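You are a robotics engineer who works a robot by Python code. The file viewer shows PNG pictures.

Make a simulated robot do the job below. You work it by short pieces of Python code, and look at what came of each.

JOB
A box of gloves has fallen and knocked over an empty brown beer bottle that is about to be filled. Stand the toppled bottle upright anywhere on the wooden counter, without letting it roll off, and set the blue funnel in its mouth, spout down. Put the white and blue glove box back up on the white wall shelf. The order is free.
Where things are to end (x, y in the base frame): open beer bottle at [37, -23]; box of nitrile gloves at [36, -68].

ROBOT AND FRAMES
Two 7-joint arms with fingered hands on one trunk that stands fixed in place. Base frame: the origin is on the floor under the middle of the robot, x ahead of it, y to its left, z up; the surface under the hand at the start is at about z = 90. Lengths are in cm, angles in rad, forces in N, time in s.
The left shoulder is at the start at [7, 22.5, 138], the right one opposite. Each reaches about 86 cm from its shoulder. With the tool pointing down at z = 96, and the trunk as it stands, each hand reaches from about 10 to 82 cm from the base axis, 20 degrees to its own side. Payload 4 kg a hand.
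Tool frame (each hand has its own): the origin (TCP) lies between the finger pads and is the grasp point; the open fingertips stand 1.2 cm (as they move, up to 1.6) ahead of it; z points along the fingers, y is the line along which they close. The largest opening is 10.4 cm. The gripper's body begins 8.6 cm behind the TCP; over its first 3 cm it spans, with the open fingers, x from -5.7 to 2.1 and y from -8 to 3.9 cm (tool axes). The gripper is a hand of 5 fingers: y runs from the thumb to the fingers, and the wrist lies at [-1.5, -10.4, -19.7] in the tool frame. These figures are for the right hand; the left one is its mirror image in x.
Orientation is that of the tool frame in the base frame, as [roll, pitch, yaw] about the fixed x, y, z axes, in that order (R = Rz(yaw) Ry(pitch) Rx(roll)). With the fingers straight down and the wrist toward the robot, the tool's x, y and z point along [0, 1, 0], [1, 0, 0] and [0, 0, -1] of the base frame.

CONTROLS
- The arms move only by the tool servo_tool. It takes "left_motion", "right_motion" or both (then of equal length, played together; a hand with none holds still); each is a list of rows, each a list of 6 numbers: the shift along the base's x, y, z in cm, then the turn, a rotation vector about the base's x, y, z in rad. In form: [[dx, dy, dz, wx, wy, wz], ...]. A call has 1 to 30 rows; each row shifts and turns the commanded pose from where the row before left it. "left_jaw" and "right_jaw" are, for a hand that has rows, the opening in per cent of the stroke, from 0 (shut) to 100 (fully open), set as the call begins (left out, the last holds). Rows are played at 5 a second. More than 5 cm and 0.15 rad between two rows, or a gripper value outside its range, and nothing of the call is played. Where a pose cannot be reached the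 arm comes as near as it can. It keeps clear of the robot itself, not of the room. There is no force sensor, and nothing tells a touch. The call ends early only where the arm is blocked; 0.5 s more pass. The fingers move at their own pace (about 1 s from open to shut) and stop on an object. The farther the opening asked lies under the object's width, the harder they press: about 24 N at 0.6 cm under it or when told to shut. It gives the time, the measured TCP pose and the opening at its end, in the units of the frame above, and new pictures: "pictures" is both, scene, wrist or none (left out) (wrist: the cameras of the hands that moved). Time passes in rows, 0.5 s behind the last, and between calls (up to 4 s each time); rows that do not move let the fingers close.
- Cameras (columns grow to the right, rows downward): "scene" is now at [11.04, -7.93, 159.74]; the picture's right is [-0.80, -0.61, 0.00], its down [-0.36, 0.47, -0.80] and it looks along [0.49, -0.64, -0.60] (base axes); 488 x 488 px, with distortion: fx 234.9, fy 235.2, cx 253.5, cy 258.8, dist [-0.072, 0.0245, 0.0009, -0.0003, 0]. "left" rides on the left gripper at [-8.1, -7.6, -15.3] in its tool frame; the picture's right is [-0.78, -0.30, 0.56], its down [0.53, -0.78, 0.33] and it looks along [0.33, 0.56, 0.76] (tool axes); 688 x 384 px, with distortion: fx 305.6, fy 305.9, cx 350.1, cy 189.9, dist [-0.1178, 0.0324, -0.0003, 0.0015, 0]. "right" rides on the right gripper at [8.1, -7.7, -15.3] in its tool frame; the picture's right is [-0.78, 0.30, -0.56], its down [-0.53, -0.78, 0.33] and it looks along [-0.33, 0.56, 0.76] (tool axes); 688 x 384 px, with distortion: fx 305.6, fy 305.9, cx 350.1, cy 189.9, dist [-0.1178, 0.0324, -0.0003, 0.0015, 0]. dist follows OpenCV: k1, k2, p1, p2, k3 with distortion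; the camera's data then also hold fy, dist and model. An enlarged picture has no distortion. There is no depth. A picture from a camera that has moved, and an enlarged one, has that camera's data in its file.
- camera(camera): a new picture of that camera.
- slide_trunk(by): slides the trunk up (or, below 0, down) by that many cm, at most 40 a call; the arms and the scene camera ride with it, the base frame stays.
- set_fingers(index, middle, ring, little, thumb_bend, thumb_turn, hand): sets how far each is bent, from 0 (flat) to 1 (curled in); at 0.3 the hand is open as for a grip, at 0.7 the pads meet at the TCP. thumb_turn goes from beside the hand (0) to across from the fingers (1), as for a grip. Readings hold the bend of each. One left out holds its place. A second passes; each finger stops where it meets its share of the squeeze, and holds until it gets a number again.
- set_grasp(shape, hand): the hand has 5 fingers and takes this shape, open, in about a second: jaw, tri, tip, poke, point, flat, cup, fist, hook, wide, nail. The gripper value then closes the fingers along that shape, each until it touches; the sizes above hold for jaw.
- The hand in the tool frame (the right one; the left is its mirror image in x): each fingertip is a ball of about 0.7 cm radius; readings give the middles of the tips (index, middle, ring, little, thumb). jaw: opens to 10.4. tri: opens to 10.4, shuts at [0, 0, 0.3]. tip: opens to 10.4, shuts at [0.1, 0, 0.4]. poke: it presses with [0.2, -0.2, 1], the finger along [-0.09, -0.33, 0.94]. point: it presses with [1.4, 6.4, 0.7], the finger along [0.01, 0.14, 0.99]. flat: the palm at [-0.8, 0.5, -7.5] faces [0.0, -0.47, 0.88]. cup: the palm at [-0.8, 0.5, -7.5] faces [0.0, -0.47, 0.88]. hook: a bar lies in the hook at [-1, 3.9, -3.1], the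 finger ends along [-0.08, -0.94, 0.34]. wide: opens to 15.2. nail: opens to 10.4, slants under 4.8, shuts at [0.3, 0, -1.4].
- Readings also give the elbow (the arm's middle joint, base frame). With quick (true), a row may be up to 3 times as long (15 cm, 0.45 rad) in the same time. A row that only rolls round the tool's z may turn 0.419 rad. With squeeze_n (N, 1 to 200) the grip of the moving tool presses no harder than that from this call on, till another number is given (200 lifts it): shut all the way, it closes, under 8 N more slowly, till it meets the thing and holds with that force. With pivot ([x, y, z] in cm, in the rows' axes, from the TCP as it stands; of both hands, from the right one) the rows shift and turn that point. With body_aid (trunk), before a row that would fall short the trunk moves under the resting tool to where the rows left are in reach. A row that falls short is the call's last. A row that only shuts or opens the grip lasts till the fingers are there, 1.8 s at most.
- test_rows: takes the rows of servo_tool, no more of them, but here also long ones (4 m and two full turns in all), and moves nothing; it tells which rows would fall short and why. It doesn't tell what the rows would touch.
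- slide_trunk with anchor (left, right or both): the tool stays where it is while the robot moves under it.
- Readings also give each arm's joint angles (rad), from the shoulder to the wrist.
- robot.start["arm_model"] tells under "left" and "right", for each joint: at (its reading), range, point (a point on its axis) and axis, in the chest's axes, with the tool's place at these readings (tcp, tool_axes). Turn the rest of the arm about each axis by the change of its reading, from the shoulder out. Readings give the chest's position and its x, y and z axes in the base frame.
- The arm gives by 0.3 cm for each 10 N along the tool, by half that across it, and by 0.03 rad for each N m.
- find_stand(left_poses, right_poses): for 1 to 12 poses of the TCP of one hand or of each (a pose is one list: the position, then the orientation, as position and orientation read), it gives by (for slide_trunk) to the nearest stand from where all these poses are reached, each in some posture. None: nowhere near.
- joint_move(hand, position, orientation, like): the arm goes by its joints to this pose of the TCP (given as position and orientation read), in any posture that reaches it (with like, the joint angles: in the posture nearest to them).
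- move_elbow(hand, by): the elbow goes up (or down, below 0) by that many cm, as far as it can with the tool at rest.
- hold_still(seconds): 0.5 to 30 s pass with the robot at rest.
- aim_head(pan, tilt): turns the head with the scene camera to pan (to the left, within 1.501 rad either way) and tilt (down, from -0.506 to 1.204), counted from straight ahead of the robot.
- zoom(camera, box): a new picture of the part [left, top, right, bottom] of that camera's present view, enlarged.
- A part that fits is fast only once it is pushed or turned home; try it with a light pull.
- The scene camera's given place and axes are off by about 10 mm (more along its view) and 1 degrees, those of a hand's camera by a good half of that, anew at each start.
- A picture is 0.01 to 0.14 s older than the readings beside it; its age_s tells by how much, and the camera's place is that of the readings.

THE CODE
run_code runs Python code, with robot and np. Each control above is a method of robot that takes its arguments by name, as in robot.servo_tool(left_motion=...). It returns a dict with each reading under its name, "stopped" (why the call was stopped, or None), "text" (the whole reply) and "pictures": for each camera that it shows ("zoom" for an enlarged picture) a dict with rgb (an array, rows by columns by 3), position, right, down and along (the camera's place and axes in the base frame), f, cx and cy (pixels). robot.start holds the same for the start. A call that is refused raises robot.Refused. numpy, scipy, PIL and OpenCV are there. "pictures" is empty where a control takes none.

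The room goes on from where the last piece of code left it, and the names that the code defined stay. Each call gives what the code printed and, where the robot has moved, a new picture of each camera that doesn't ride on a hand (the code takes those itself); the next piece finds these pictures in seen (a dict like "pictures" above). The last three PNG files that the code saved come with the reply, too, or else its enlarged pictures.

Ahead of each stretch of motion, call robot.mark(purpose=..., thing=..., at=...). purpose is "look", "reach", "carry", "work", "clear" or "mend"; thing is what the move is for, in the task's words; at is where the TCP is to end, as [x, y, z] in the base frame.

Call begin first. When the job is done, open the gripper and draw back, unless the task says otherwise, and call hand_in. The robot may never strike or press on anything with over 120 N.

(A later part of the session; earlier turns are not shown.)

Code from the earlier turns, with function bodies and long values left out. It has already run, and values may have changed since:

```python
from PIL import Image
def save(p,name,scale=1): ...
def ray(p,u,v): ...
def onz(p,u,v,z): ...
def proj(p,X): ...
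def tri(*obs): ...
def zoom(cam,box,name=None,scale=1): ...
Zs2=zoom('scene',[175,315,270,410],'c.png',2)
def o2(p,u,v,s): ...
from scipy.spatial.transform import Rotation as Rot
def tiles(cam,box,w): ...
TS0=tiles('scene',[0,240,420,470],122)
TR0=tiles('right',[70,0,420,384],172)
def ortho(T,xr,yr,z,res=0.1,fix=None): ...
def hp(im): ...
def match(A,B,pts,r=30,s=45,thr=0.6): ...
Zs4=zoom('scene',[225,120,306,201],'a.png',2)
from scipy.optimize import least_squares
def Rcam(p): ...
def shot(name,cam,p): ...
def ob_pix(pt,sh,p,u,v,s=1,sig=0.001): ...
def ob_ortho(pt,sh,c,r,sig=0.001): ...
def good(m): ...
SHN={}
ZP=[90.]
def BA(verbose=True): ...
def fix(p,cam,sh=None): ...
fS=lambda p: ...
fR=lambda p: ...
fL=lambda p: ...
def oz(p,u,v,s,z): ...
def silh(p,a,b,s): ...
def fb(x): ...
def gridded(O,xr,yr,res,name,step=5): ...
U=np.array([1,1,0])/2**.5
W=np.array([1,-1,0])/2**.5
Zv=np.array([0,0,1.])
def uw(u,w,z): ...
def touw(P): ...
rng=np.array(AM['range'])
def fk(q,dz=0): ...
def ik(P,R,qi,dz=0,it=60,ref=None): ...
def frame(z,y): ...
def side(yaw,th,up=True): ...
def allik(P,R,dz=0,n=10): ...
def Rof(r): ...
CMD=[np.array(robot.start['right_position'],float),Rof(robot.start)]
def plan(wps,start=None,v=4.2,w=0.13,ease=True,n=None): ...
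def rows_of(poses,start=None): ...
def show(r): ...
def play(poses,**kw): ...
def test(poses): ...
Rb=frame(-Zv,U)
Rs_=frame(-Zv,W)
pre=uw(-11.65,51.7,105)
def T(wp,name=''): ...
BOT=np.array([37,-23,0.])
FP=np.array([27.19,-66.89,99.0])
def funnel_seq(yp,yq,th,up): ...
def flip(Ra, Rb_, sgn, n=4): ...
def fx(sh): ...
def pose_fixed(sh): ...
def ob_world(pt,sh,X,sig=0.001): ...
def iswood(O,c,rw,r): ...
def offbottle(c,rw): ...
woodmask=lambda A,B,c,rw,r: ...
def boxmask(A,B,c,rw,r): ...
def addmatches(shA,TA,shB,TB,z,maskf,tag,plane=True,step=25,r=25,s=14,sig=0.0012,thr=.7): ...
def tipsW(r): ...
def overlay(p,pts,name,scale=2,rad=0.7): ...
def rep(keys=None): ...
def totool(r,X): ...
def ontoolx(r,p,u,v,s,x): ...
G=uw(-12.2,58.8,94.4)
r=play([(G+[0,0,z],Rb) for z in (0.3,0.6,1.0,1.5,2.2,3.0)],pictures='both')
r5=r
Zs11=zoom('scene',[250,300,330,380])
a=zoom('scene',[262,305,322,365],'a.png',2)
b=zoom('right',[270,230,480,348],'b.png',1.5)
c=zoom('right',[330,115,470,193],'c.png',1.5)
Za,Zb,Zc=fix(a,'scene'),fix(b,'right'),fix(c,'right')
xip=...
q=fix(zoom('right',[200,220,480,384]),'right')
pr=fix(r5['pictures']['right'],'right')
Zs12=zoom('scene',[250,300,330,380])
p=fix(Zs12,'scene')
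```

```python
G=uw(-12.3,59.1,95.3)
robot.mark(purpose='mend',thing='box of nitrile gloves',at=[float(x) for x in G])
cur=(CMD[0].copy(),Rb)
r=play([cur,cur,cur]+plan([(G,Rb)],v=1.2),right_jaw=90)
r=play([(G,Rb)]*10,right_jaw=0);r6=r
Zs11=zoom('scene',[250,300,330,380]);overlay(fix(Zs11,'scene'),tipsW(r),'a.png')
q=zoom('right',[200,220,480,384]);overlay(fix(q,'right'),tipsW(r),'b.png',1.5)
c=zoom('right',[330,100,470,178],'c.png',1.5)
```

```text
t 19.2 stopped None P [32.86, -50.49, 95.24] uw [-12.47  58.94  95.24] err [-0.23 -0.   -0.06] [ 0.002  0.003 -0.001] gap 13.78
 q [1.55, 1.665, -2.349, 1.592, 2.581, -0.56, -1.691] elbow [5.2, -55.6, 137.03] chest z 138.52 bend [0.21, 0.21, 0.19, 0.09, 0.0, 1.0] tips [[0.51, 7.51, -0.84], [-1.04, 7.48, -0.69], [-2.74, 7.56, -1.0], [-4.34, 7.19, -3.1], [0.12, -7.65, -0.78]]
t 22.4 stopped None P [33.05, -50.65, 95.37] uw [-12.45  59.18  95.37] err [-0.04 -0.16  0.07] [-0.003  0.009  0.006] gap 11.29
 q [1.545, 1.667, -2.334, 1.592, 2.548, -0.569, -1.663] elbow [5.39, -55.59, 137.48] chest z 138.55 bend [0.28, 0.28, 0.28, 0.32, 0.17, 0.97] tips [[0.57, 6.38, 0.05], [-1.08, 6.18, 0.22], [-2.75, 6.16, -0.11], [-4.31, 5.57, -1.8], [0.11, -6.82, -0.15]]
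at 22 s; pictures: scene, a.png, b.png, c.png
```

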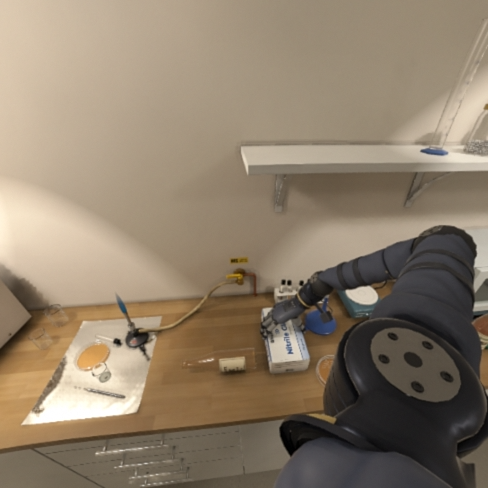

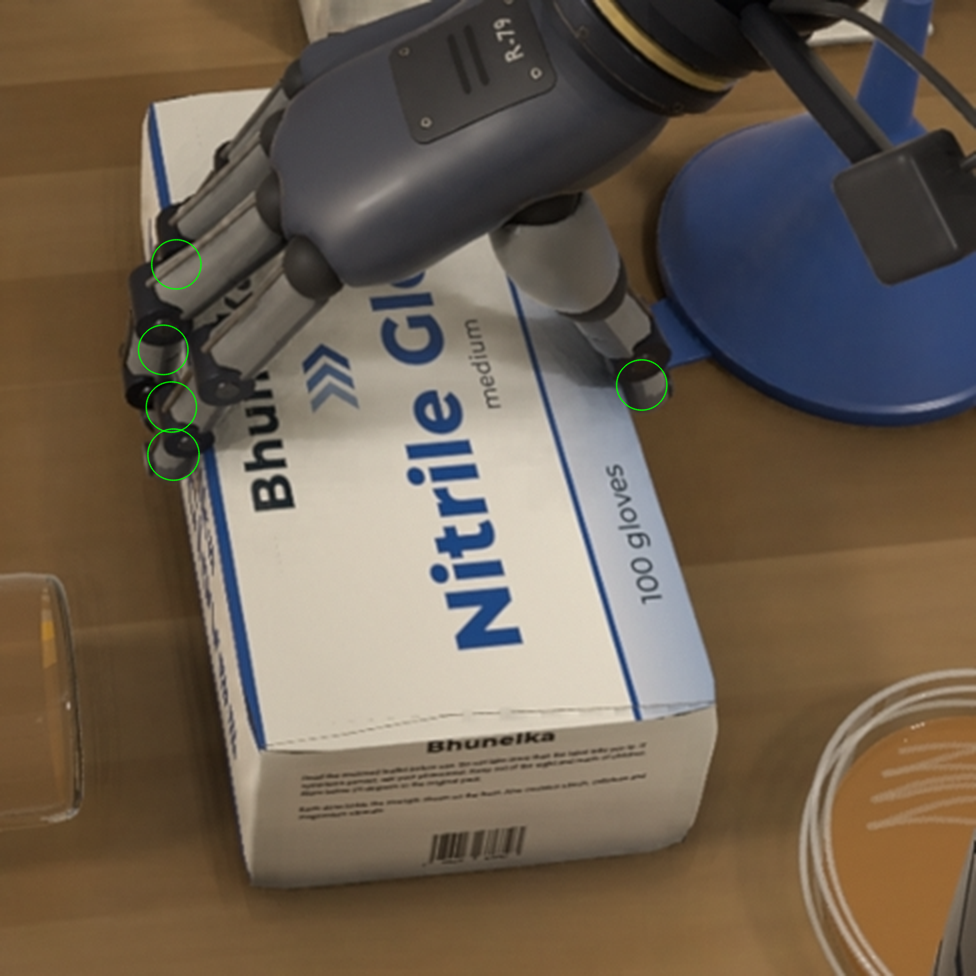

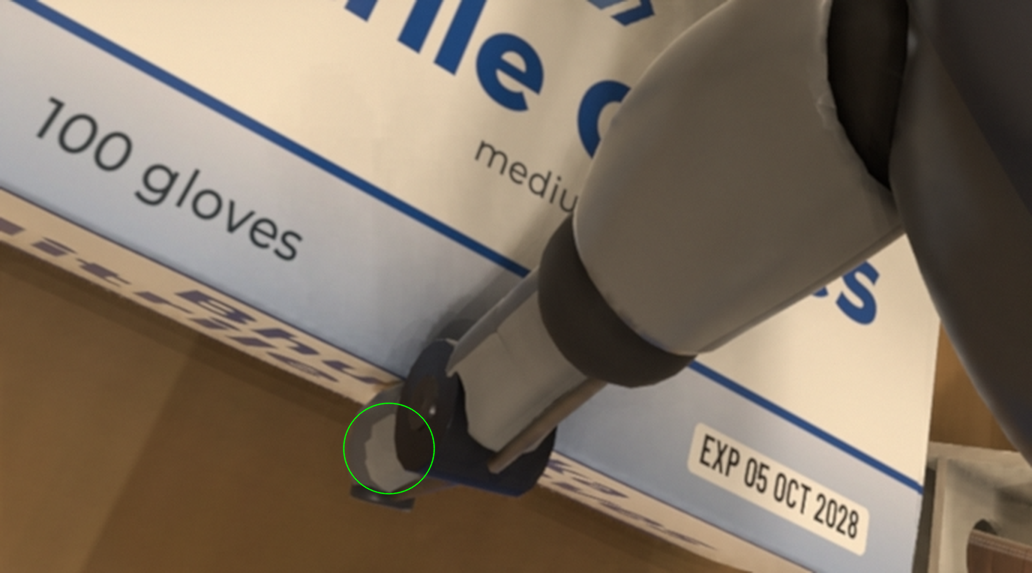

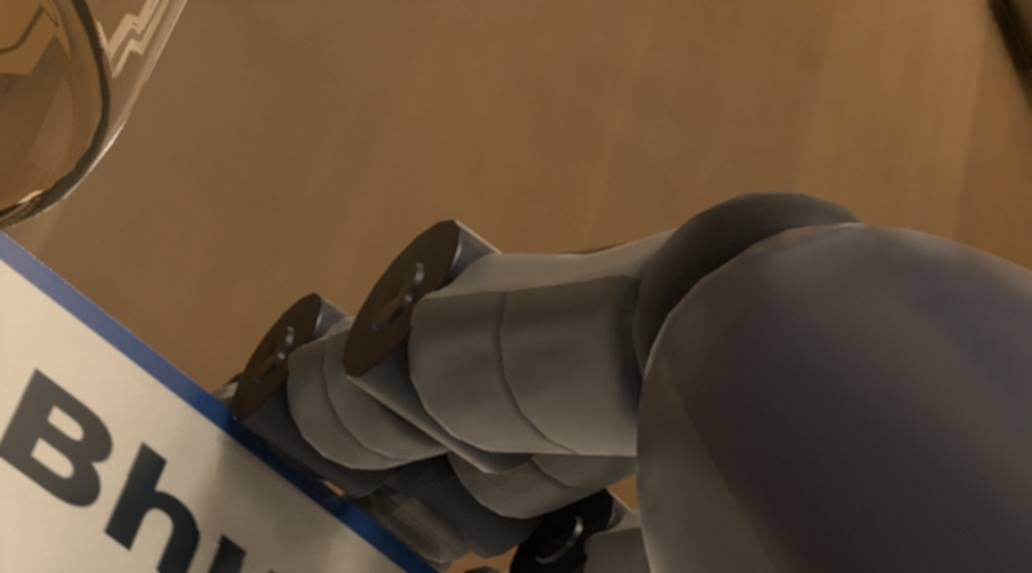

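```python
robot.mark(purpose='carry',thing='box of nitrile gloves',at=[36,-68,153])
Rref=zoom('right',[100,40,520,384])
r=play([(G+[0,0,z],Rb) for z in (0.3,0.7,1.3,2.1,3.0,3.6)],pictures='both');r7=r
Zs11=zoom('scene',[240,290,340,390]);overlay(fix(Zs11,'scene'),tipsW(r),'a.png')
Rn=zoom('right',[100,40,520,384])
Image.fromarray(np.hstack([Rref['rgb'],Rn['rgb']])).save('b.png')
```

```text
t 24.2 stopped None P [33.06, -50.47, 98.9] uw [-12.31  59.06  98.9 ] err [-0.03  0.02  0.  ] [ 0.005  0.002 -0.   ] gap 11.31
 q [1.518, 1.758, -2.176, 1.667, 2.368, -0.648, -1.489] elbow [2.76, -55.12, 137.59] chest z 138.65 bend [0.29, 0.29, 0.29, 0.32, 0.14, 0.96] tips [[0.56, 6.24, 0.08], [-1.07, 6.07, 0.35], [-2.71, 6.08, -0.09], [-4.31, 5.57, -1.8], [0.15, -6.82, -0.29]]
at 24 s; pictures: scene, a.png, b.png
```

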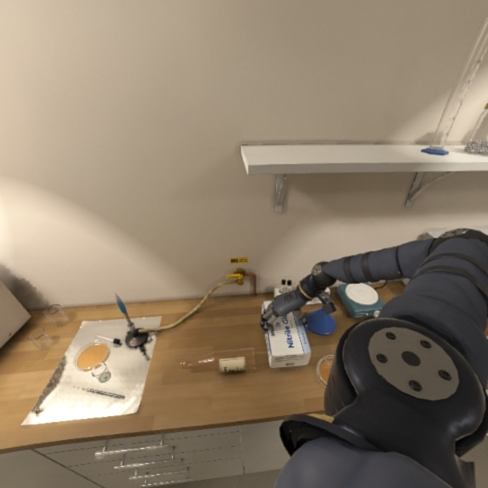

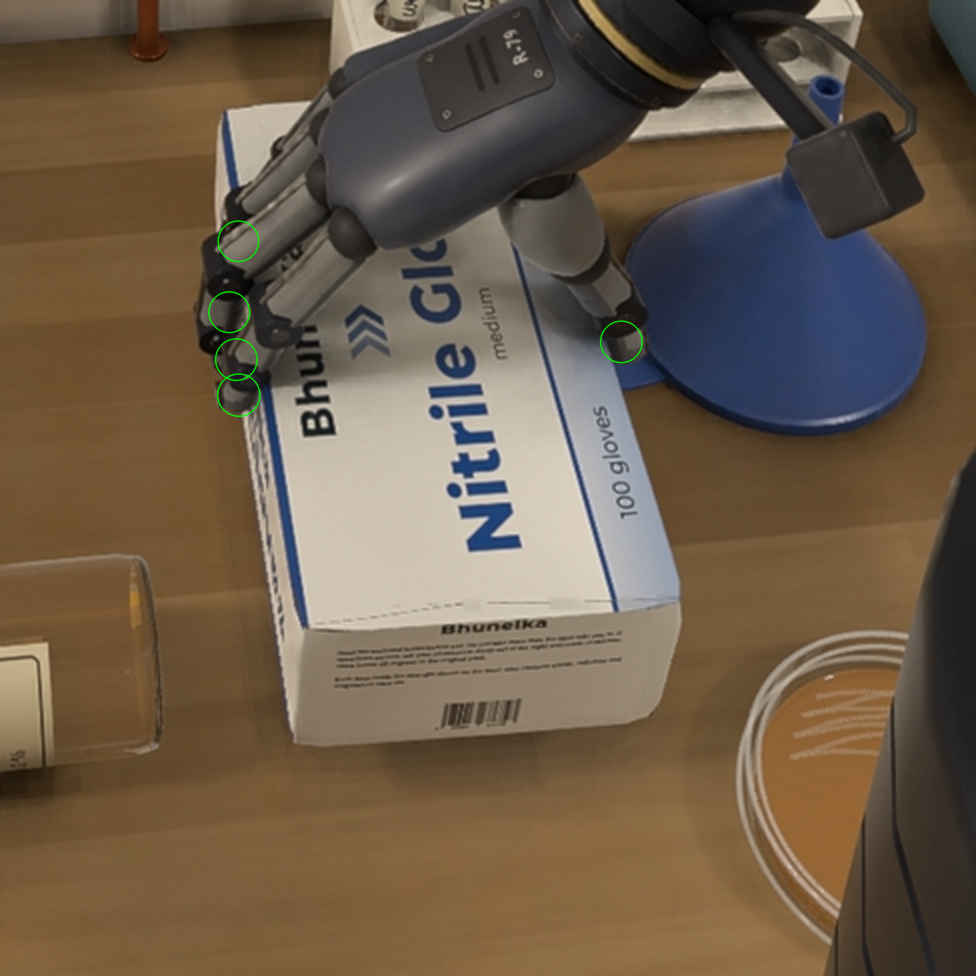

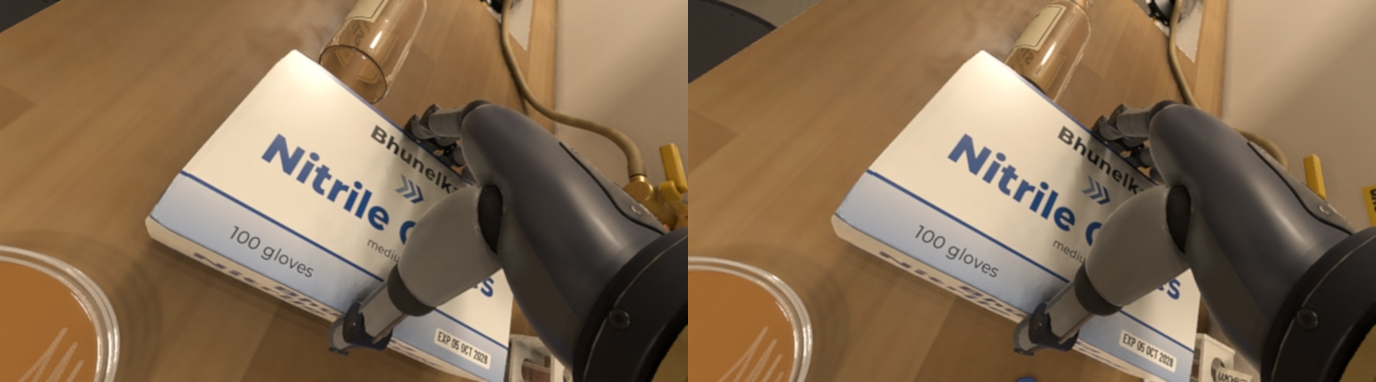

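```python
def yawR(deg): a=np.radians(deg);return frame(-Zv,[np.cos(a),np.sin(a),0])
def simulate(poses,qi,dz=0.7,gain=0.03):
    q=np.array(qi,float);out=[]
    mid=rng.mean(1);half=(rng[:,1]-rng[:,0])/2
    for P,R in poses:
        for it in range(8):
            p,Rr,pts,axs=fk(q,dz)
            e=np.r_[(P-p)/30,Rot.from_matrix(R@Rr.T).as_rotvec()]
            J=np.r_[np.cross(axs,p-pts).T/30,axs.T]
            dq=J.T@np.linalg.solve(J@J.T+1e-3*np.eye(6),e)+(np.eye(7)-np.linalg.pinv(J)@J)@(-((q-mid)/half)**3*gain)
            q=np.clip(q+dq,rng[:,0],rng[:,1])
        p,Rr,pts,_=fk(q,dz);out.append((q.copy(),pts[3],pts[5],np.linalg.norm(P-p)))
    return out
def boxdist(P,R,A,B):
    X=(A+np.linspace(0,1,20)[:,None]*(B-A)-P)@R-np.array([-0.6,-0.3,2.1])
    return np.linalg.norm(np.maximum(np.abs(X)-[10.6,6,3.3],0),axis=1).min()
PL=np.array([36,-68,0.]);TB=PL+0.6*U+0.3*W
wp=[(uw(-12.6,55,110),Rb),(uw(-16,51,132),yawR(15)),(uw(-20,53,151),yawR(-33)),(uw(-21.3,57.5,157.5),Rs_),(uw(-21.9,68,157.5),Rs_),(TB+[0,0,156],Rs_)]
ps=plan(wp,v=3.2,w=0.1);print(len(ps));test(ps)
corn=np.array([[x,y,z] for x in(-11.2,10) for y in(-6.3,5.7) for z in(-1.2,5.4)])
for (P,R),(q,el,wr,e) in list(zip(ps,simulate(ps,r7['right_joint angles'])))[::2]:
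    c=touw(P+corn@R.T);print(touw(P),q.round(1),touw(el).round(0),round(e,1),'arm',round(boxdist(P,R,el,wr),1),round(boxdist(P,R,np.array([7,-22.5,138]),el),1),'maxw',c[:,1].max(),'minz',c[:,2].min())
```

```text
29
every row is in reach
right fingertips at the last pose, as now bent (base frame): [[41.5, -71.8, 156.0], [40.1, -72.8, 155.7], [39.0, -74.0, 156.0], [37.5, -74.7, 157.8], [31.9, -62.8, 156.2]]
[-12.26  58.35 100.61] [ 1.5  1.8 -2.1  1.7  2.3 -0.7 -1.4] [-38.  40. 138.] 0.0 arm 19.0 40.7 maxw 69.55 minz 95.21
[-12.25  56.03 106.36] [ 1.4  1.9 -1.9  1.9  2.2 -0.8 -1.2] [-40.  36. 140.] 0.0 arm 19.0 36.6 maxw 67.23 minz 100.96
[-12.98  54.5  112.33] [ 1.4  2.1 -1.7  2.   2.1 -0.9 -1.1] [-42.  32. 141.] 0.0 arm 19.0 32.2 maxw 66.0 minz 106.93
[-14.01  53.22 118.31] [ 1.4  2.2 -1.5  2.1  2.1 -1.  -0.9] [-43.  28. 142.] 0.0 arm 19.0 27.6 maxw 65.31 minz 112.91
[-15.03  52.05 124.33] [ 1.4  2.3 -1.3  2.2  2.1 -1.1 -0.6] [-43.  25. 143.] 0.0 arm 19.0 23.2 maxw 64.49 minz 118.93
[-15.86  51.15 130.41] [ 1.4  2.4 -1.1  2.2  2.1 -1.2 -0.4] [-44.  23. 143.] 0.0 arm 19.0 19.5 maxw 63.71 minz 125.01
[-16.39  50.84 135.6 ] [ 1.4  2.3 -0.9  2.2  2.1 -1.3 -0.2] [-44.  23. 144.] 0.0 arm 18.7 18.0 maxw 63.16 minz 130.2
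[-17.18  50.98 139.97] [ 1.4  2.3 -0.7  2.1  2.1 -1.4  0.1] [-43.  24. 145.] 0.0 arm 18.2 18.5 maxw 62.6 minz 134.57
[-18.19  51.51 144.11] [ 1.3  2.3 -0.5  2.1  2.  -1.5  0.3] [-43.  25. 147.] 0.0 arm 17.6 19.9 maxw 61.99 minz 138.71
[-19.33  52.37 148.37] [ 1.1  2.3 -0.4  2.   2.  -1.6  0.4] [-42.  26. 149.] 0.0 arm 16.8 22.2 maxw 61.31 minz 142.97
[-20.45  53.9  153.44] [ 0.9  2.3 -0.2  1.8  1.9 -1.7  0.5] [-40.  27. 153.] 0.0 arm 15.9 23.7 maxw 61.14 minz 148.04
[-21.38  57.94 157.5 ] [ 0.7  2.3 -0.1  1.6  1.9 -1.7  0.5] [-37.  29. 157.] 0.0 arm 15.6 23.3 maxw 63.64 minz 152.1
[-21.8   64.13 157.5 ] [ 0.5  2.3 -0.   1.4  1.8 -1.7  0.5] [-35.  33. 158.] 0.0 arm 16.4 25.2 maxw 69.83 minz 152.1
[-21.97  70.31 157.18] [ 0.3  2.2  0.1  1.1  1.8 -1.6  0.4] [-32.  37. 158.] 0.0 arm 17.1 27.4 maxw 76.01 minz 151.78
[-22.03  73.84 156.  ] [ 0.2  2.2  0.2  1.   1.8 -1.5  0.3] [-31.  39. 158.] 0.0 arm 17.4 28.6 maxw 79.54 minz 150.6
at 24 s; pictures: scene
```

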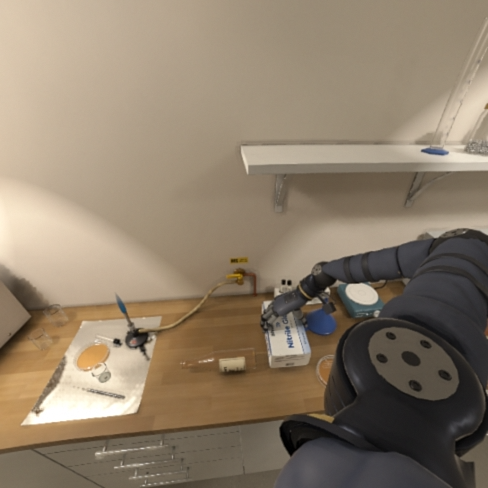

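```python
wp=[(uw(-12.8,54.5,110),Rb),(uw(-17,49.2,132),yawR(15)),(uw(-20.3,50.3,151),yawR(-35)),(uw(-21.3,56.5,157.5),Rs_),(uw(-21.9,68,157.5),Rs_),(TB+[0,0,155.5],Rs_)]
ps=plan(wp,v=3.3,w=0.1);print(len(ps))
rt=robot.test_rows(right_motion=rows_of(ps));print(rt['text'][:200])
cl=[touw(P+corn@R.T)[:,1].max() for P,R in ps if 142<P[2]<155];print(cl)
if 'every row' in rt['text'] and len(ps)<=30 and max(cl)<60.5:
    r=play(ps,pictures='both');r8=r
    Zs13=zoom('scene',[240,60,420,240],'a.png',2)
    Rn=zoom('right',[100,40,520,384])
    Image.fromarray(np.hstack([Rref['rgb'],Rn['rgb']])).save('b.png')
    save(r['pictures']['right'],'c.png',1.5)
```

```text
30
every row is in reach
right fingertips at the last pose, as now bent (base frame): [[41.4, -71.8, 155.5], [40.1, -72.8, 155.2], [39.0, -74.0, 155.5], [37.5, -74.8, 157.3], [31.9, -62.8, 155.7]]
[np.float64(59.65), np.float64(59.16), np.float64(58.67), np.float64(58.16), np.float64(58.0), np.float64(59.16)]
t 31.3 stopped None P [36.56, -67.77, 155.64] uw [-22.07  73.77 155.64] err [-0.08  0.02  0.14] [ 0.002 -0.005 -0.002] gap 11.27
 q [0.185, 2.255, 0.024, 1.028, 1.892, -1.468, 0.288] elbow [5.15, -47.95, 158.79] chest z 138.21 bend [0.29, 0.29, 0.29, 0.32, 0.14, 0.96] tips [[0.56, 6.24, 0.08], [-1.07, 6.07, 0.35], [-2.71, 6.08, -0.09], [-4.31, 5.57, -1.8], [0.12, -6.83, -0.16]]
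at 31 s; pictures: scene, a.png, b.png, c.png
```

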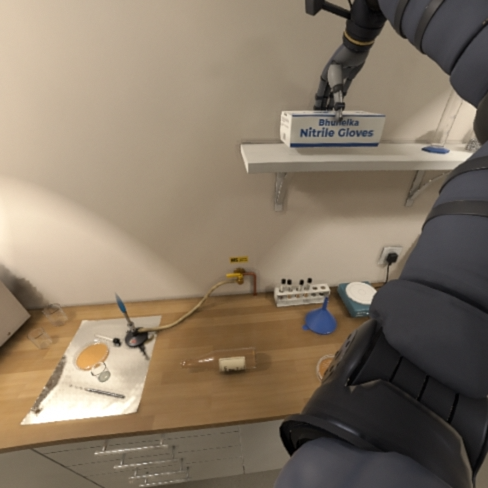

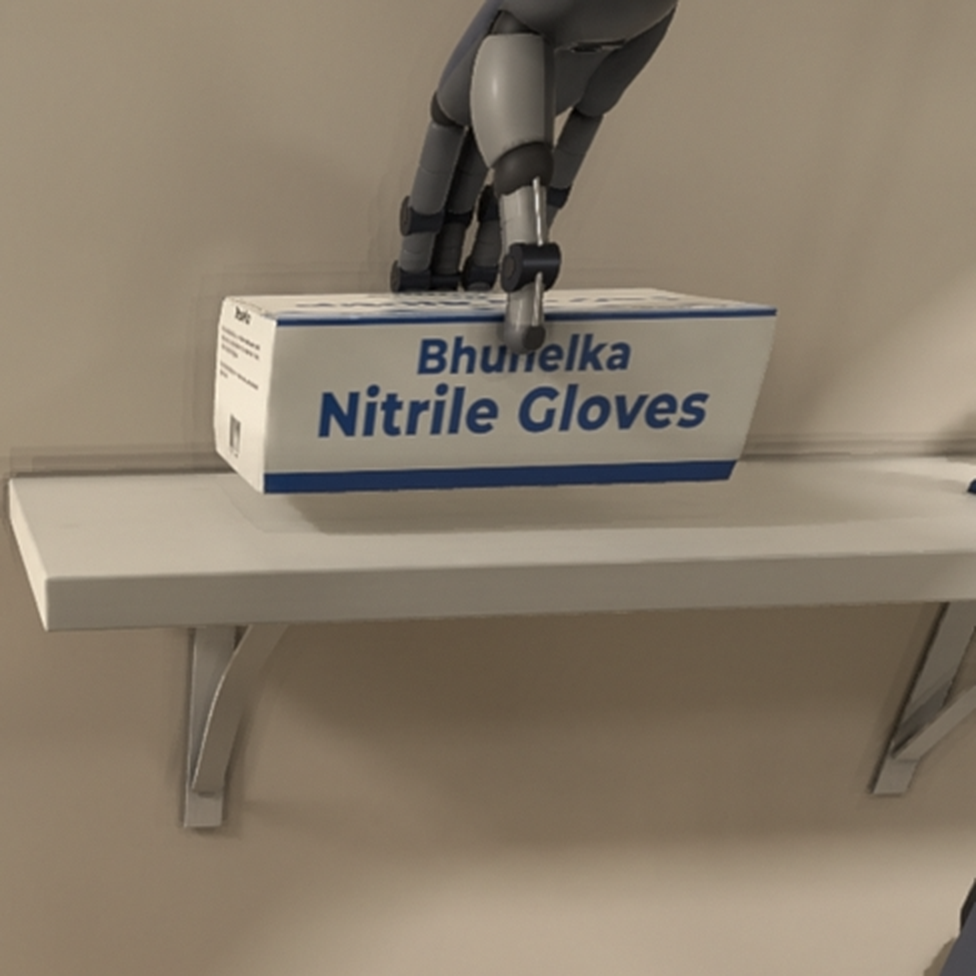

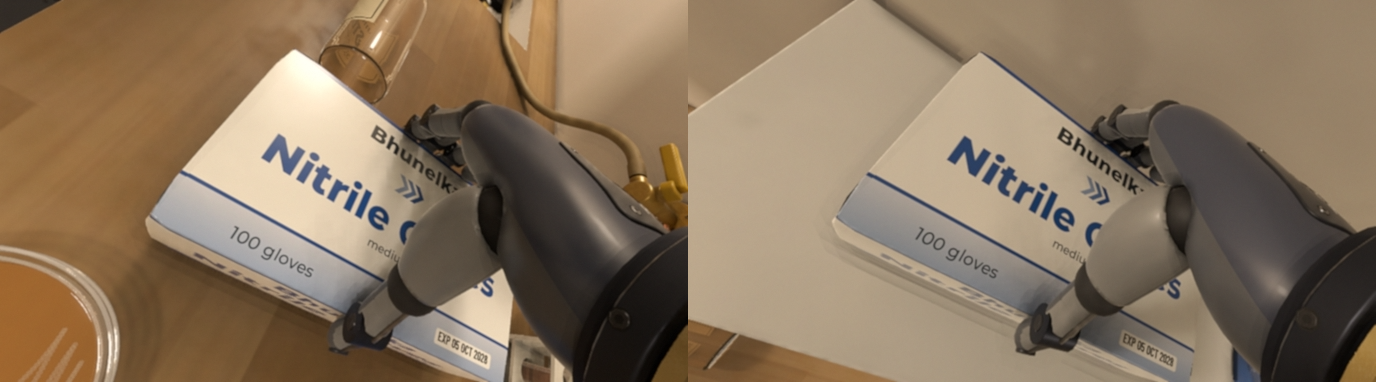

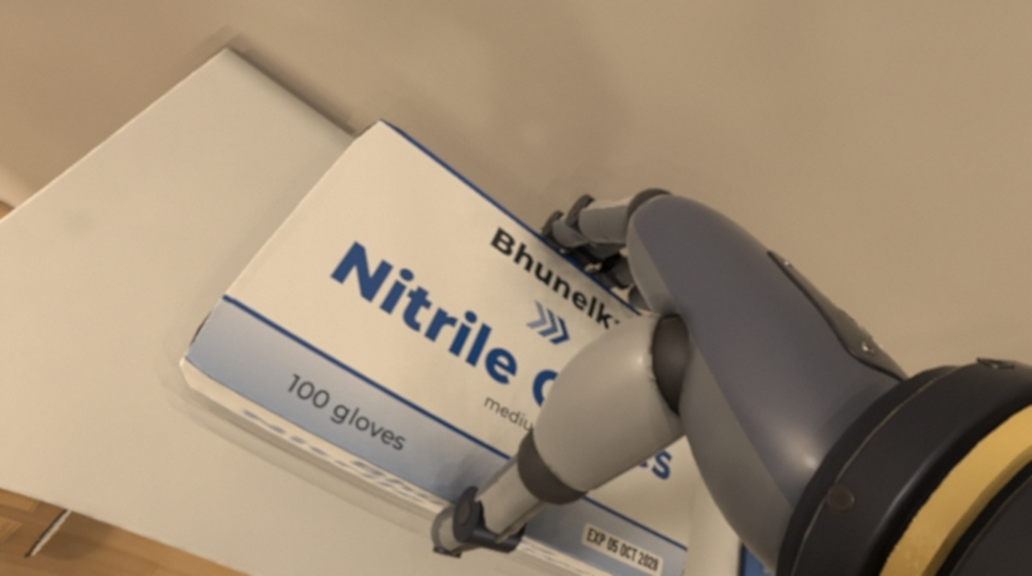

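```python
p=fix(Zs13,'scene');pr=fix(r8['pictures']['right'],'right')
for nm,a_,b_ in (('shelf back',(10,478),(226,48)),('box bot FL',(265,493),(187,389)),('box top FL',(277,318),(187,359)),('box top BL',(227,297),(381,120))):
    X,e=tri(o2(p,*a_,2),o2(pr,*b_,1.5));print(nm,touw(X),e)
def onw(p,u,v,s,w):
    o,d=ray(*o2(p,u,v,s));return touw(o+d*(w-o@W)/(d@W))
print(onw(p,265,493,2,67.7),onw(p,729,479,2,67.7),onw(p,47,578,2,63.1),onw(p,970,550,2,63.1))
```

```text
shelf back [ -2.11  84.9  147.84] [0.03, 0.03]
box bot FL [-11.99  68.26 149.82] [0.05, 0.05]
box top FL [-12.08  68.37 156.17] [0.12, 0.12]
box top BL [-12.38  79.7  156.33] [0.0, 0.0]
[-11.89  67.7  149.91] [-32.79  67.7  150.02] [ -2.1   63.1  147.84] [-41.74  63.1  147.84]
at 31 s; pictures: none, as the robot has not moved
```

```python
D=TB-0.4*W-0.1*U+[0,0,153.35]
robot.mark(purpose='carry',thing='box of nitrile gloves',at=[float(x) for x in D])
r=play([(D+0.2*W+[0,0,1.3],Rs_),(D+[0,0,0.6],Rs_),(D+[0,0,0.2],Rs_),(D,Rs_)])
robot.mark(purpose='clear',thing='box of nitrile gloves',at=[float(x) for x in D])
r=play([(D,Rs_)]*2,right_jaw=92,pictures='both');r9=r
Zs14=zoom('scene',[240,60,420,240],'a.png',2);save(r['pictures']['right'],'b.png',1.5)
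head=[(D+[0,0,5],Rs_),(uw(-21,62,160),Rs_)]
botp=[(uw(7.5,53.5,104),Rs_),(uw(7.5,53.5,93),Rs_),(uw(8,50,104),Rs_),(np.array([37,-23,101]),side(45,0))]
Ra=side(-30,10,True);Rq=side(0,-10,False)
fun=[(np.array([30,-30,103]),side(45,0)),(FP-8*Ra[:,2],Ra),(FP,Ra),(FP+[0,2,10],Ra)]+list(zip(np.linspace(FP+[0,2,10],BOT+[-2,-10,120],5)[1:],flip(Ra,Rq,-1)))+[(BOT+[0,0,119],Rq),(BOT+[0,0,114],Rq),(BOT+[0,0,114]-10*Rq[:,2],Rq)]
cands={'a':[(uw(-20,51,155),Rs_),(uw(-16,53,130),yawR(-10)),(uw(-6,54,110),yawR(-10))],
'b':[(uw(-20,51,155),yawR(-30)),(uw(-16,53,130),yawR(15)),(uw(-6,54,110),yawR(0))],
'c':[(uw(-20,51,155),Rs_),(uw(-20,56,132),Rs_),(uw(-12,58,112),Rs_)],
'd':[(uw(-20,51,155),Rs_),(uw(-20,56,132),yawR(-25)),(uw(-12,56,110),yawR(-25))],
'e':[(uw(-18,51,155),yawR(-20)),(uw(-13,52,130),yawR(30)),(uw(-6,53,110),yawR(15))],
'f':[(uw(5,55,155),Rs_)]}
for k,v in cands.items(): T(head+v+botp+fun,k)
```

```text
t 32.5 stopped None P [36.16, -67.54, 153.69] uw [-22.19  73.33 153.69] err [-0.12  0.04  0.34] [ 0.006 -0.004 -0.002] gap 11.25
 q [0.264, 2.22, -0.023, 1.126, 1.852, -1.452, 0.335] elbow [3.69, -48.7, 157.99] chest z 138.22 bend [0.29, 0.29, 0.29, 0.32, 0.14, 0.96] tips [[0.56, 6.24, 0.08], [-1.07, 6.07, 0.35], [-2.71, 6.08, -0.09], [-4.31, 5.57, -1.8], [0.12, -6.83, -0.16]]
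t 34.0 stopped None P [36.21, -67.49, 153.43] uw [-22.12  73.33 153.43] err [-0.07  0.09  0.08] [ 0.003 -0.005 -0.003] gap 14.05
 q [0.276, 2.217, -0.031, 1.141, 1.843, -1.445, 0.342] elbow [3.52, -49.02, 157.86] chest z 138.21 bend [0.19, 0.2, 0.18, 0.09, 0.0, 1.0] tips [[0.57, 7.61, -0.9], [-1.11, 7.7, -0.76], [-2.68, 7.6, -1.14], [-4.46, 7.2, -3.06], [-0.02, -7.78, -1.02]]
a -> right hand would fall short: row 11 (row 11: the arm would meet the robot's body; short by 8.6 cm and 0.332 rad; another posture of the arm reaches the last pose; with body_aid the robot looks for a place from which the rows are in reach)
b -> right hand would fall short: row 11 (row 11: the arm would meet the robot's body; short by 8.6 cm and 0.332 rad; another posture of the arm reaches the last pose; with body_aid the robot looks for a place from which the rows are in reach)
c -> right hand would fall short: row 11 (row 11: the arm would meet the robot's body; short by 8.4 cm and 0.332 rad; another posture of the arm reaches the last pose; with body_aid the robot looks for a place from which the rows are in reach)
d -> right hand would fall short: row 11 (row 11: the arm would meet the robot's body; short by 8.6 cm and 0.332 rad; another posture of the arm reaches the last pose; with body_aid the robot looks for a place from which the rows are in reach)
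e -> right hand would fall short: row 11 (row 11: the arm would meet the robot's body; short by 8.6 cm and 0.332 rad; another posture of the arm reaches the last pose; with body_aid the robot looks for a place from which the rows are in reach)
f -> right hand would fall short: row 5, 6, 7, 8, 9 (row 5: joint 1, 2 at its end (1 is at the shoulder); short by 7.1 cm and 0.0 rad; another posture of the arm reaches the last pose; with body_aid the robot looks for a place from which the rows are in reach)
at 34 s; pictures: scene, a.png, b.png
```

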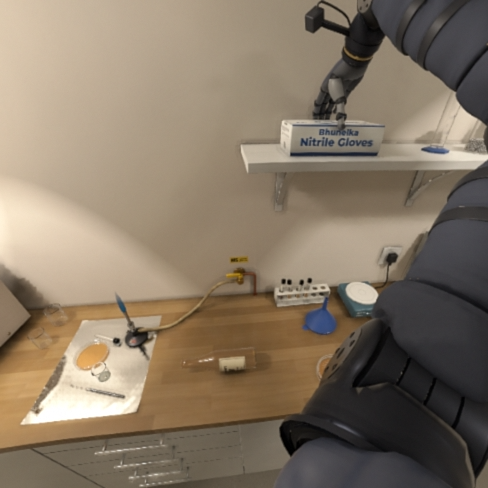

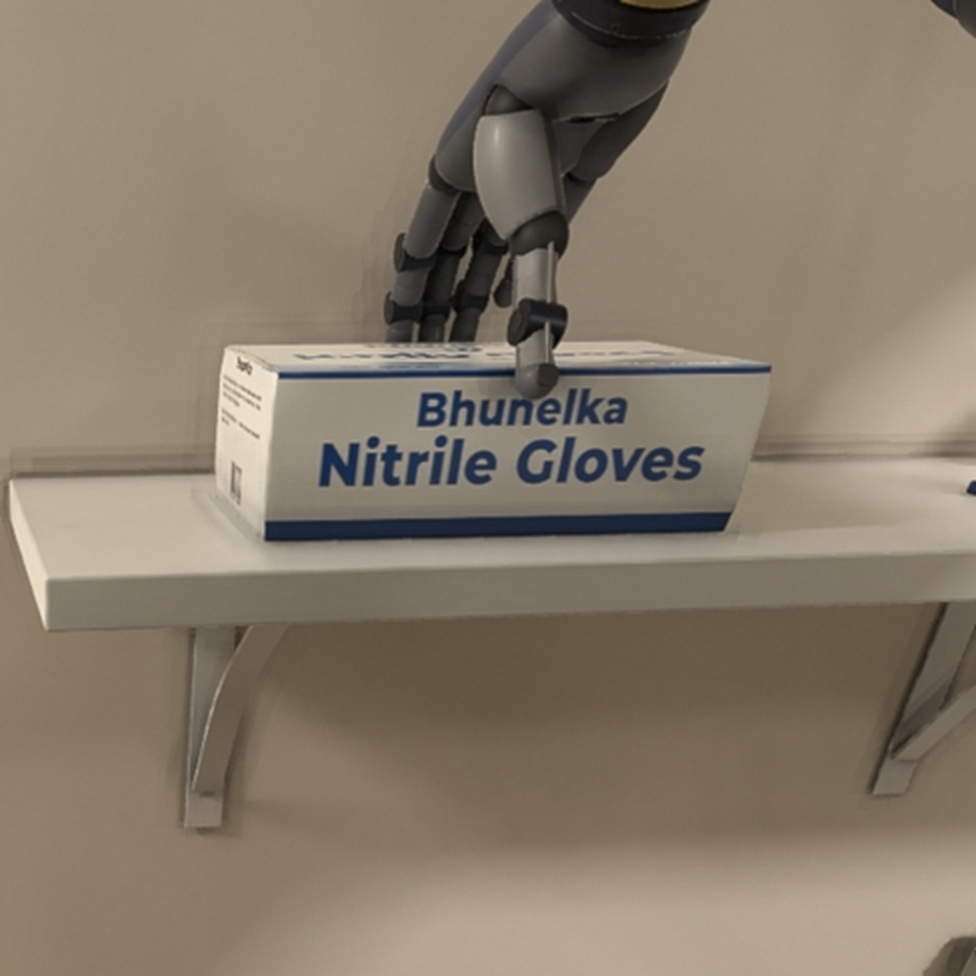

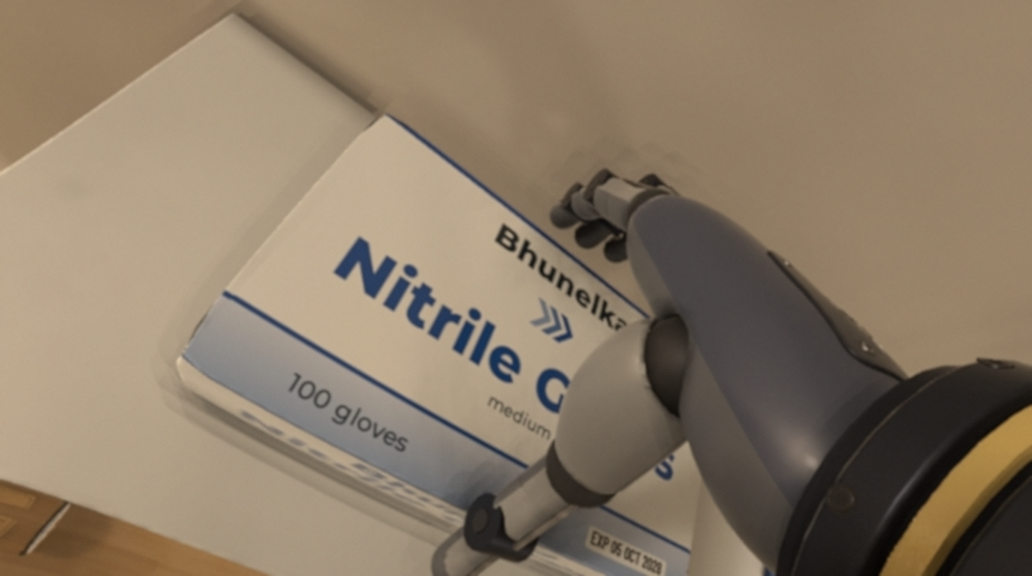

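```python
def funA(yp,yq,th=10,mid=None,back=8,place=45):
    Ra=side(yp,th,True);Rq=side(yq,-th,False)
    return [(np.array([37,-23,101])-8*side(place,0)[:,2],side(place,0))]+(mid or [])+[(FP-back*Ra[:,2],Ra),(FP,Ra),(FP+[0,2,10],Ra)]+list(zip(np.linspace(FP+[0,2,10],BOT+[-2,-10,120],5)[1:],flip(Ra,Rq,-1)))+[(BOT+[0,0,119],Rq),(BOT+[0,0,114],Rq),(BOT+[0,0,114]-10*Rq[:,2],Rq)]
T(head+[(uw(-12,50,125),Rb),(pre,Rb)]+botp+fun,'viaRb')
for yp in (-45,-30,-15,0):
    T(head+cands['c']+botp+funA(yp,5),f'c {yp}')
    T(head+cands['c']+botp+funA(yp,5,mid=[(np.array([33,-45,108]),side(10,20))]),f'c mid {yp}')
wp=head+cands['c']+botp+fun
ps=plan(wp[:12],ease=False)
for (P,R),(q,el,wr,e) in list(zip(ps,simulate(ps,r9['right_joint angles'])))[::4]: print(touw(P),q.round(1),el.round(0),wr.round(0),round(e,1))
```

```text
viaRb -> right hand would fall short: row 10 (row 10: the arm would meet the robot's body; short by 8.5 cm and 0.332 rad; another posture of the arm reaches the last pose; with body_aid the robot looks for a place from which the rows are in reach)
c -45 -> right hand would fall short: row 11 (row 11: the arm would meet the robot's body; short by 19.5 cm and 0.89 rad; another posture of the arm reaches the last pose; with body_aid the robot looks for a place from which the rows are in reach)
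c mid -45 -> right hand would fall short: row 12, 18, 19 (row 12: the arm would meet the robot's body; short by 3.2 cm and 0.14 rad; another posture of the arm reaches the last pose; with body_aid the robot looks for a place from which the rows are in reach)
c -30 -> right hand would fall short: row 11 (row 11: the arm would meet the robot's body; short by 9.4 cm and 0.349 rad; another posture of the arm reaches the last pose; with body_aid the robot looks for a place from which the rows are in reach)
c mid -30 -> right hand would fall short: row 12, 15, 16, 17, 18, 19, 20, 21 (row 12: the arm would meet the robot's body; short by 2.2 cm and 0.07 rad; another posture of the arm reaches the last pose; with body_aid the robot looks for a place from which the rows are in reach)
c -15 -> every row is in reach
c mid -15 -> every row is in reach
c 0 -> every row is in reach
c mid 0 -> every row is in reach
[-22.13  73.44 157.49] [ 0.2  2.3  0.1  1.   1.9 -1.5  0.3] [  6. -48. 160.] [ 28. -61. 177.] 0.0
[-20.65  58.2  159.42] [ 0.6  2.3  0.1  1.5  1.8 -1.8  0.6] [ -4. -47. 157.] [ 18. -49. 179.] 0.0
[-20.32  52.37 147.42] [ 1.2  2.2 -0.3  2.   1.8 -1.8  0.8] [-10. -49. 148.] [ 14. -45. 167.] 0.0
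[-19.89  56.1  131.35] [ 1.4  2.3 -1.   2.3  1.5 -1.4  0.9] [-13. -49. 143.] [ 17. -47. 151.] 0.0
[-14.65  57.66 115.82] [ 1.3  2.1 -1.5  2.4  0.9 -1.1  1.3] [ -7. -52. 143.] [ 22. -45. 136.] 0.0
[ -1.12  55.96 108.16] [ 1.2  1.5 -1.6  2.4  0.6 -1.4  1.8] [ 10. -55. 137.] [ 30. -34. 128.] 0.0
[ 7.5  53.5  97.82] [ 0.9  1.1 -1.6  2.1  0.4 -1.5  2. ] [ 20. -51. 129.] [ 35. -26. 118.] 0.0
[  8.    49.98 104.  ] [ 0.9  1.1 -1.4  2.3  0.5 -1.7  2. ] [ 20. -51. 129.] [ 33. -23. 124.] 0.0
[  9.26  46.93 103.24] [ 0.5  1.3 -1.3  2.4 -0.  -1.3  2.4] [ 13. -54. 130.] [ 25. -27. 120.] 0.0
[ 10.47  44.58 101.83] [-0.   1.3 -1.1  2.3 -0.9 -1.   3. ] [  8. -53. 127.] [ 19. -29. 111.] 0.4
[ 10.02  42.55 101.  ] [-0.3  1.1 -1.   1.9 -1.6 -1.   3. ] [  4. -51. 121.] [ 16. -31. 101.] 3.4
[ -4.25  43.89 102.95] [-0.2  1.4 -1.4  1.9 -1.6 -1.6  3. ] [  6. -54. 130.] [  6. -39. 103.] 4.3
[-17.49  50.04 102.2 ] [-1.1  1.3 -0.5  1.9 -1.3 -1.6  3. ] [ -1. -54. 133.] [  1. -42. 104.] 4.7
[-28.21  57.18 100.81] [-0.8  0.   0.7  1.9 -1.6 -0.4  3. ] [-15. -24. 114.] [  6. -44. 103.] 2.4
at 34 s; pictures: scene
```

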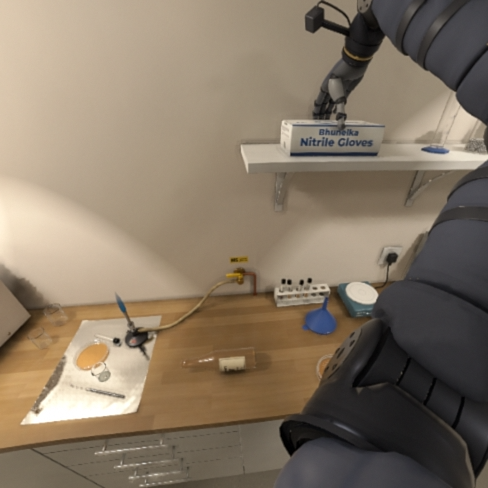

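```python
preB=uw(7.1,53.45,103)
wp=[(D+[0,0,4.5],Rs_),(uw(-21.5,63,159.5),Rs_),(uw(-20.5,51,154),Rs_),(uw(-19.5,54,132),Rs_),(uw(-11,56.5,113),Rs_),(uw(4,54,105.5),Rs_),(preB,Rs_)]
ps=plan(wp,v=4.5);print(len(ps))
print([tuple(touw(P)[1:].tolist()) for P,R in ps[:16]])
rt=robot.test_rows(right_motion=rows_of(ps));print(rt['text'][:300])
if 'every row' in rt['text']:
    robot.mark(purpose='reach',thing='open beer bottle',at=[float(x) for x in preB])
    r=play(ps,pictures='both');r10=r
    TS2=tiles('scene',[130,270,400,440],122);TR2=tiles('right',[0,0,520,384],230)
    Zs15=zoom('scene',[160,280,290,410],'a.png',2);save(r['pictures']['right'],'b.png',1.5)
```

```text
23
[(73.44, 155.93), (71.35, 158.77), (67.09, 159.31), (62.81, 159.5), (58.59, 158.79), (54.58, 157.3), (51.21, 154.73), (51.25, 150.48), (51.8, 146.22), (52.45, 141.97), (53.12, 137.73), (53.78, 133.5), (54.38, 129.3), (54.92, 125.21), (55.43, 121.26), (55.92, 117.47)]
every row is in reach
right fingertips at the last pose, as now bent (base frame): [[48.5, -37.7, 103.9], [47.4, -39.0, 103.8], [46.3, -40.1, 104.2], [44.7, -40.9, 106.1], [37.2, -27.2, 104.0]]
t 39.2 stopped None P [42.8, -32.69, 103.12] uw [  7.15  53.38 103.12] err [-0.02  0.08  0.12] [ 0.003 -0.005 -0.005] gap 14.05
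 q [1.121, 1.182, -1.655, 2.232, 0.508, -1.543, 2.011] elbow [19.92, -52.16, 131.81] chest z 138.46 bend [0.2, 0.2, 0.18, 0.07, 0.0, 1.0] tips [[0.57, 7.61, -0.9], [-1.11, 7.7, -0.76], [-2.68, 7.6, -1.14], [-4.41, 7.21, -3.21], [-0.02, -7.78, -1.02]]
at 39 s; pictures: scene, a.png, b.png
```

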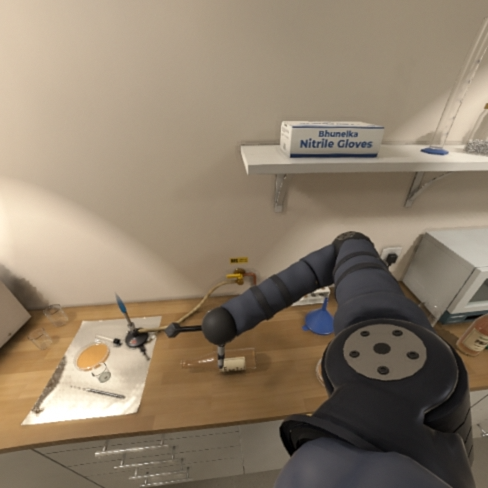

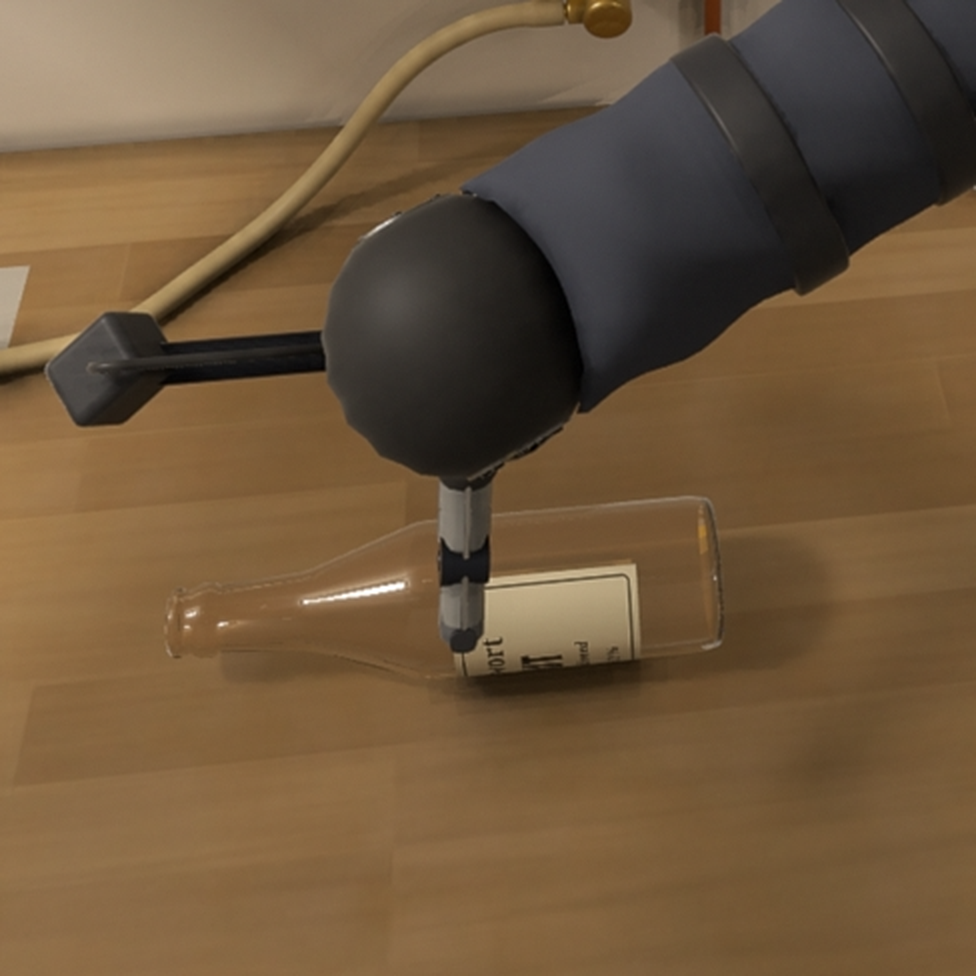

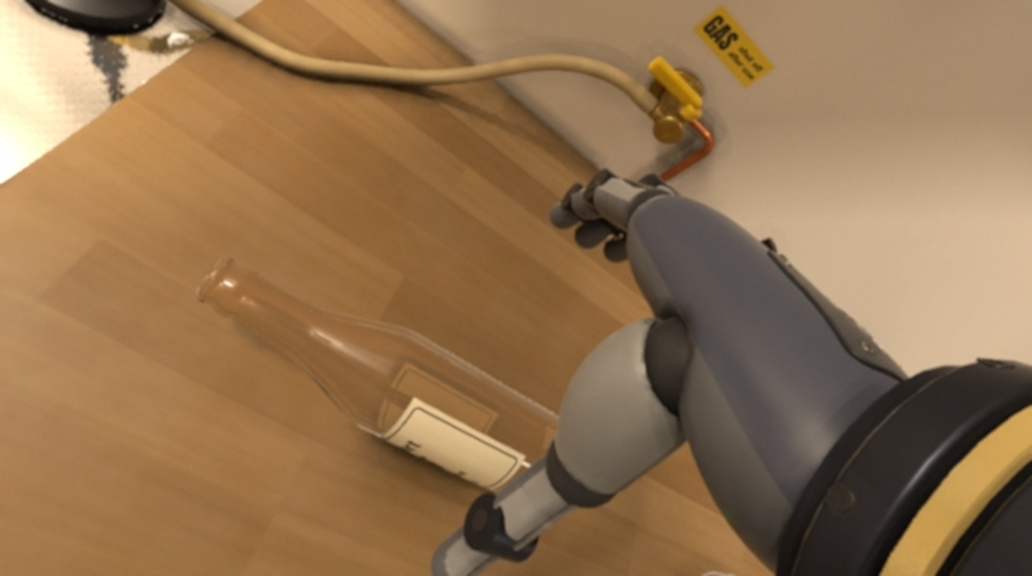

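```python
shot('R2','right',r10['pictures']['right']);shot('S2','scene',r10['pictures']['scene'])
addmatches('S2',TS2,'R2',TR2,ZP[0],woodmask,'wd');addmatches('R0',TR0,'R2',TR2,ZP[0],woodmask,'we');addmatches('S0',TS0,'S2',TS2,ZP[0],woodmask,'wf')
Rp=r10['pictures']['right']
for k,uv in (('g1',(720,5)),('g2',(774,65)),('g3',(748,86)),('g4',(696,29))): ob_pix(k,'R2',Rp,*uv,1.5,0.003)
shot('R8','right',r8['pictures']['right']);shot('S8','scene',r8['pictures']['scene'])
ob_pix('shb','R8',r8['pictures']['right'],226,48,1.5,0.003);ob_pix('shb','S8',Zs13,10,478,2,0.0015);ob_pix('shb','S0',Zs4,200,294,2,0.0015)
BA(False);rep(['spout','shelfTop','shb'])
print({k:v.round(3) for k,v in SHN.items()})
p=fx('S2')(Zs15);pr=fx('R2')(Rp)
Zm=zoom('right',[110,150,230,217],'a.png',1.5)
m=tri(o2(p,173,624,2),o2(pr,214,280,1.5));print('mouth',touw(m[0]),m[1])
E=[silh(p,(500,513),(695,496),2),silh(p,(460,677),(700,651),2),silh(pr,(410,330),(555,415),1.5),silh(pr,(385,441),(490,490),1.5),silh(fS(Zs2),(420,353),(790,319),2),silh(fS(Zs2),(470,563),(810,528),2)]
def fb(x):
    return np.array([abs((P-o)@n)-x[3] for o,n in E for P in (uw(-1,x[0],x[2]),uw(9,x[1],x[2]))])
s=least_squares(fb,[53.4,53.4,93,3]);print(s.x,s.fun)
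print('base',touw(oz(p,712,572,2,92.95)))
```

```text
wd 25 5 shift mm [ 1.184 -0.63 ] [0.677 0.444]
we 79 18 shift mm [ 1.557 -0.09 ] [0.462 0.405]
wf 60 27 shift mm [0.004 0.282] [0.351 0.233]
{'scene': array([-0.121,  0.39 , -0.194,  0.014, -0.02 , -0.012]), 'right': array([ 0.391,  0.095, -0.243, -0.01 ,  0.005, -0.006]), 'left': array([ 0.015,  0.12 ,  0.36 , -0.001, -0.003,  0.016])} [np.float64(89.93426118654288)]
spout [ 26.78 -67.09 102.73] [-28.5   66.37 102.73]
shelfTop [ 43.14 -46.1  147.82] [ -2.09  63.1  147.82]
shb [ 58.47 -61.52 147.85] [ -2.16  84.85 147.85]
{'S0': array([-0.007,  0.006, -0.009,  0.   , -0.   ,  0.   ]), 'R0': array([ 0.007,  0.004,  0.001,  0.   ,  0.001, -0.001]), 'L0': array([ 0.   ,  0.002,  0.004, -0.   , -0.   ,  0.001]), 'R1': array([ 0.007, -0.009,  0.001, -0.   ,  0.001,  0.   ]), 'S1': array([ 0.004, -0.003, -0.003,  0.   , -0.   ,  0.   ]), 'R2': array([-0.008,  0.006, -0.006, -0.   , -0.001,  0.001]), 'S2': array([ 0.001, -0.002,  0.01 ,  0.   , -0.001, -0.001]), 'R8': array([ 0.   ,  0.001,  0.001, -0.   ,  0.   , -0.   ]), 'S8': array([ 0.001,  0.002,  0.001, -0.   ,  0.   ,  0.   ])}
mouth [19.82 53.35 93.26] [0.05, 0.05]
[53.267 53.324 93.144  3.025] [-0.004  0.077 -0.014  0.027 -0.013 -0.004 -0.044  0.035 -0.047 -0.009
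  0.002 -0.006]
base [-2.47 53.32 92.95]
at 39 s; pictures: a.png
```

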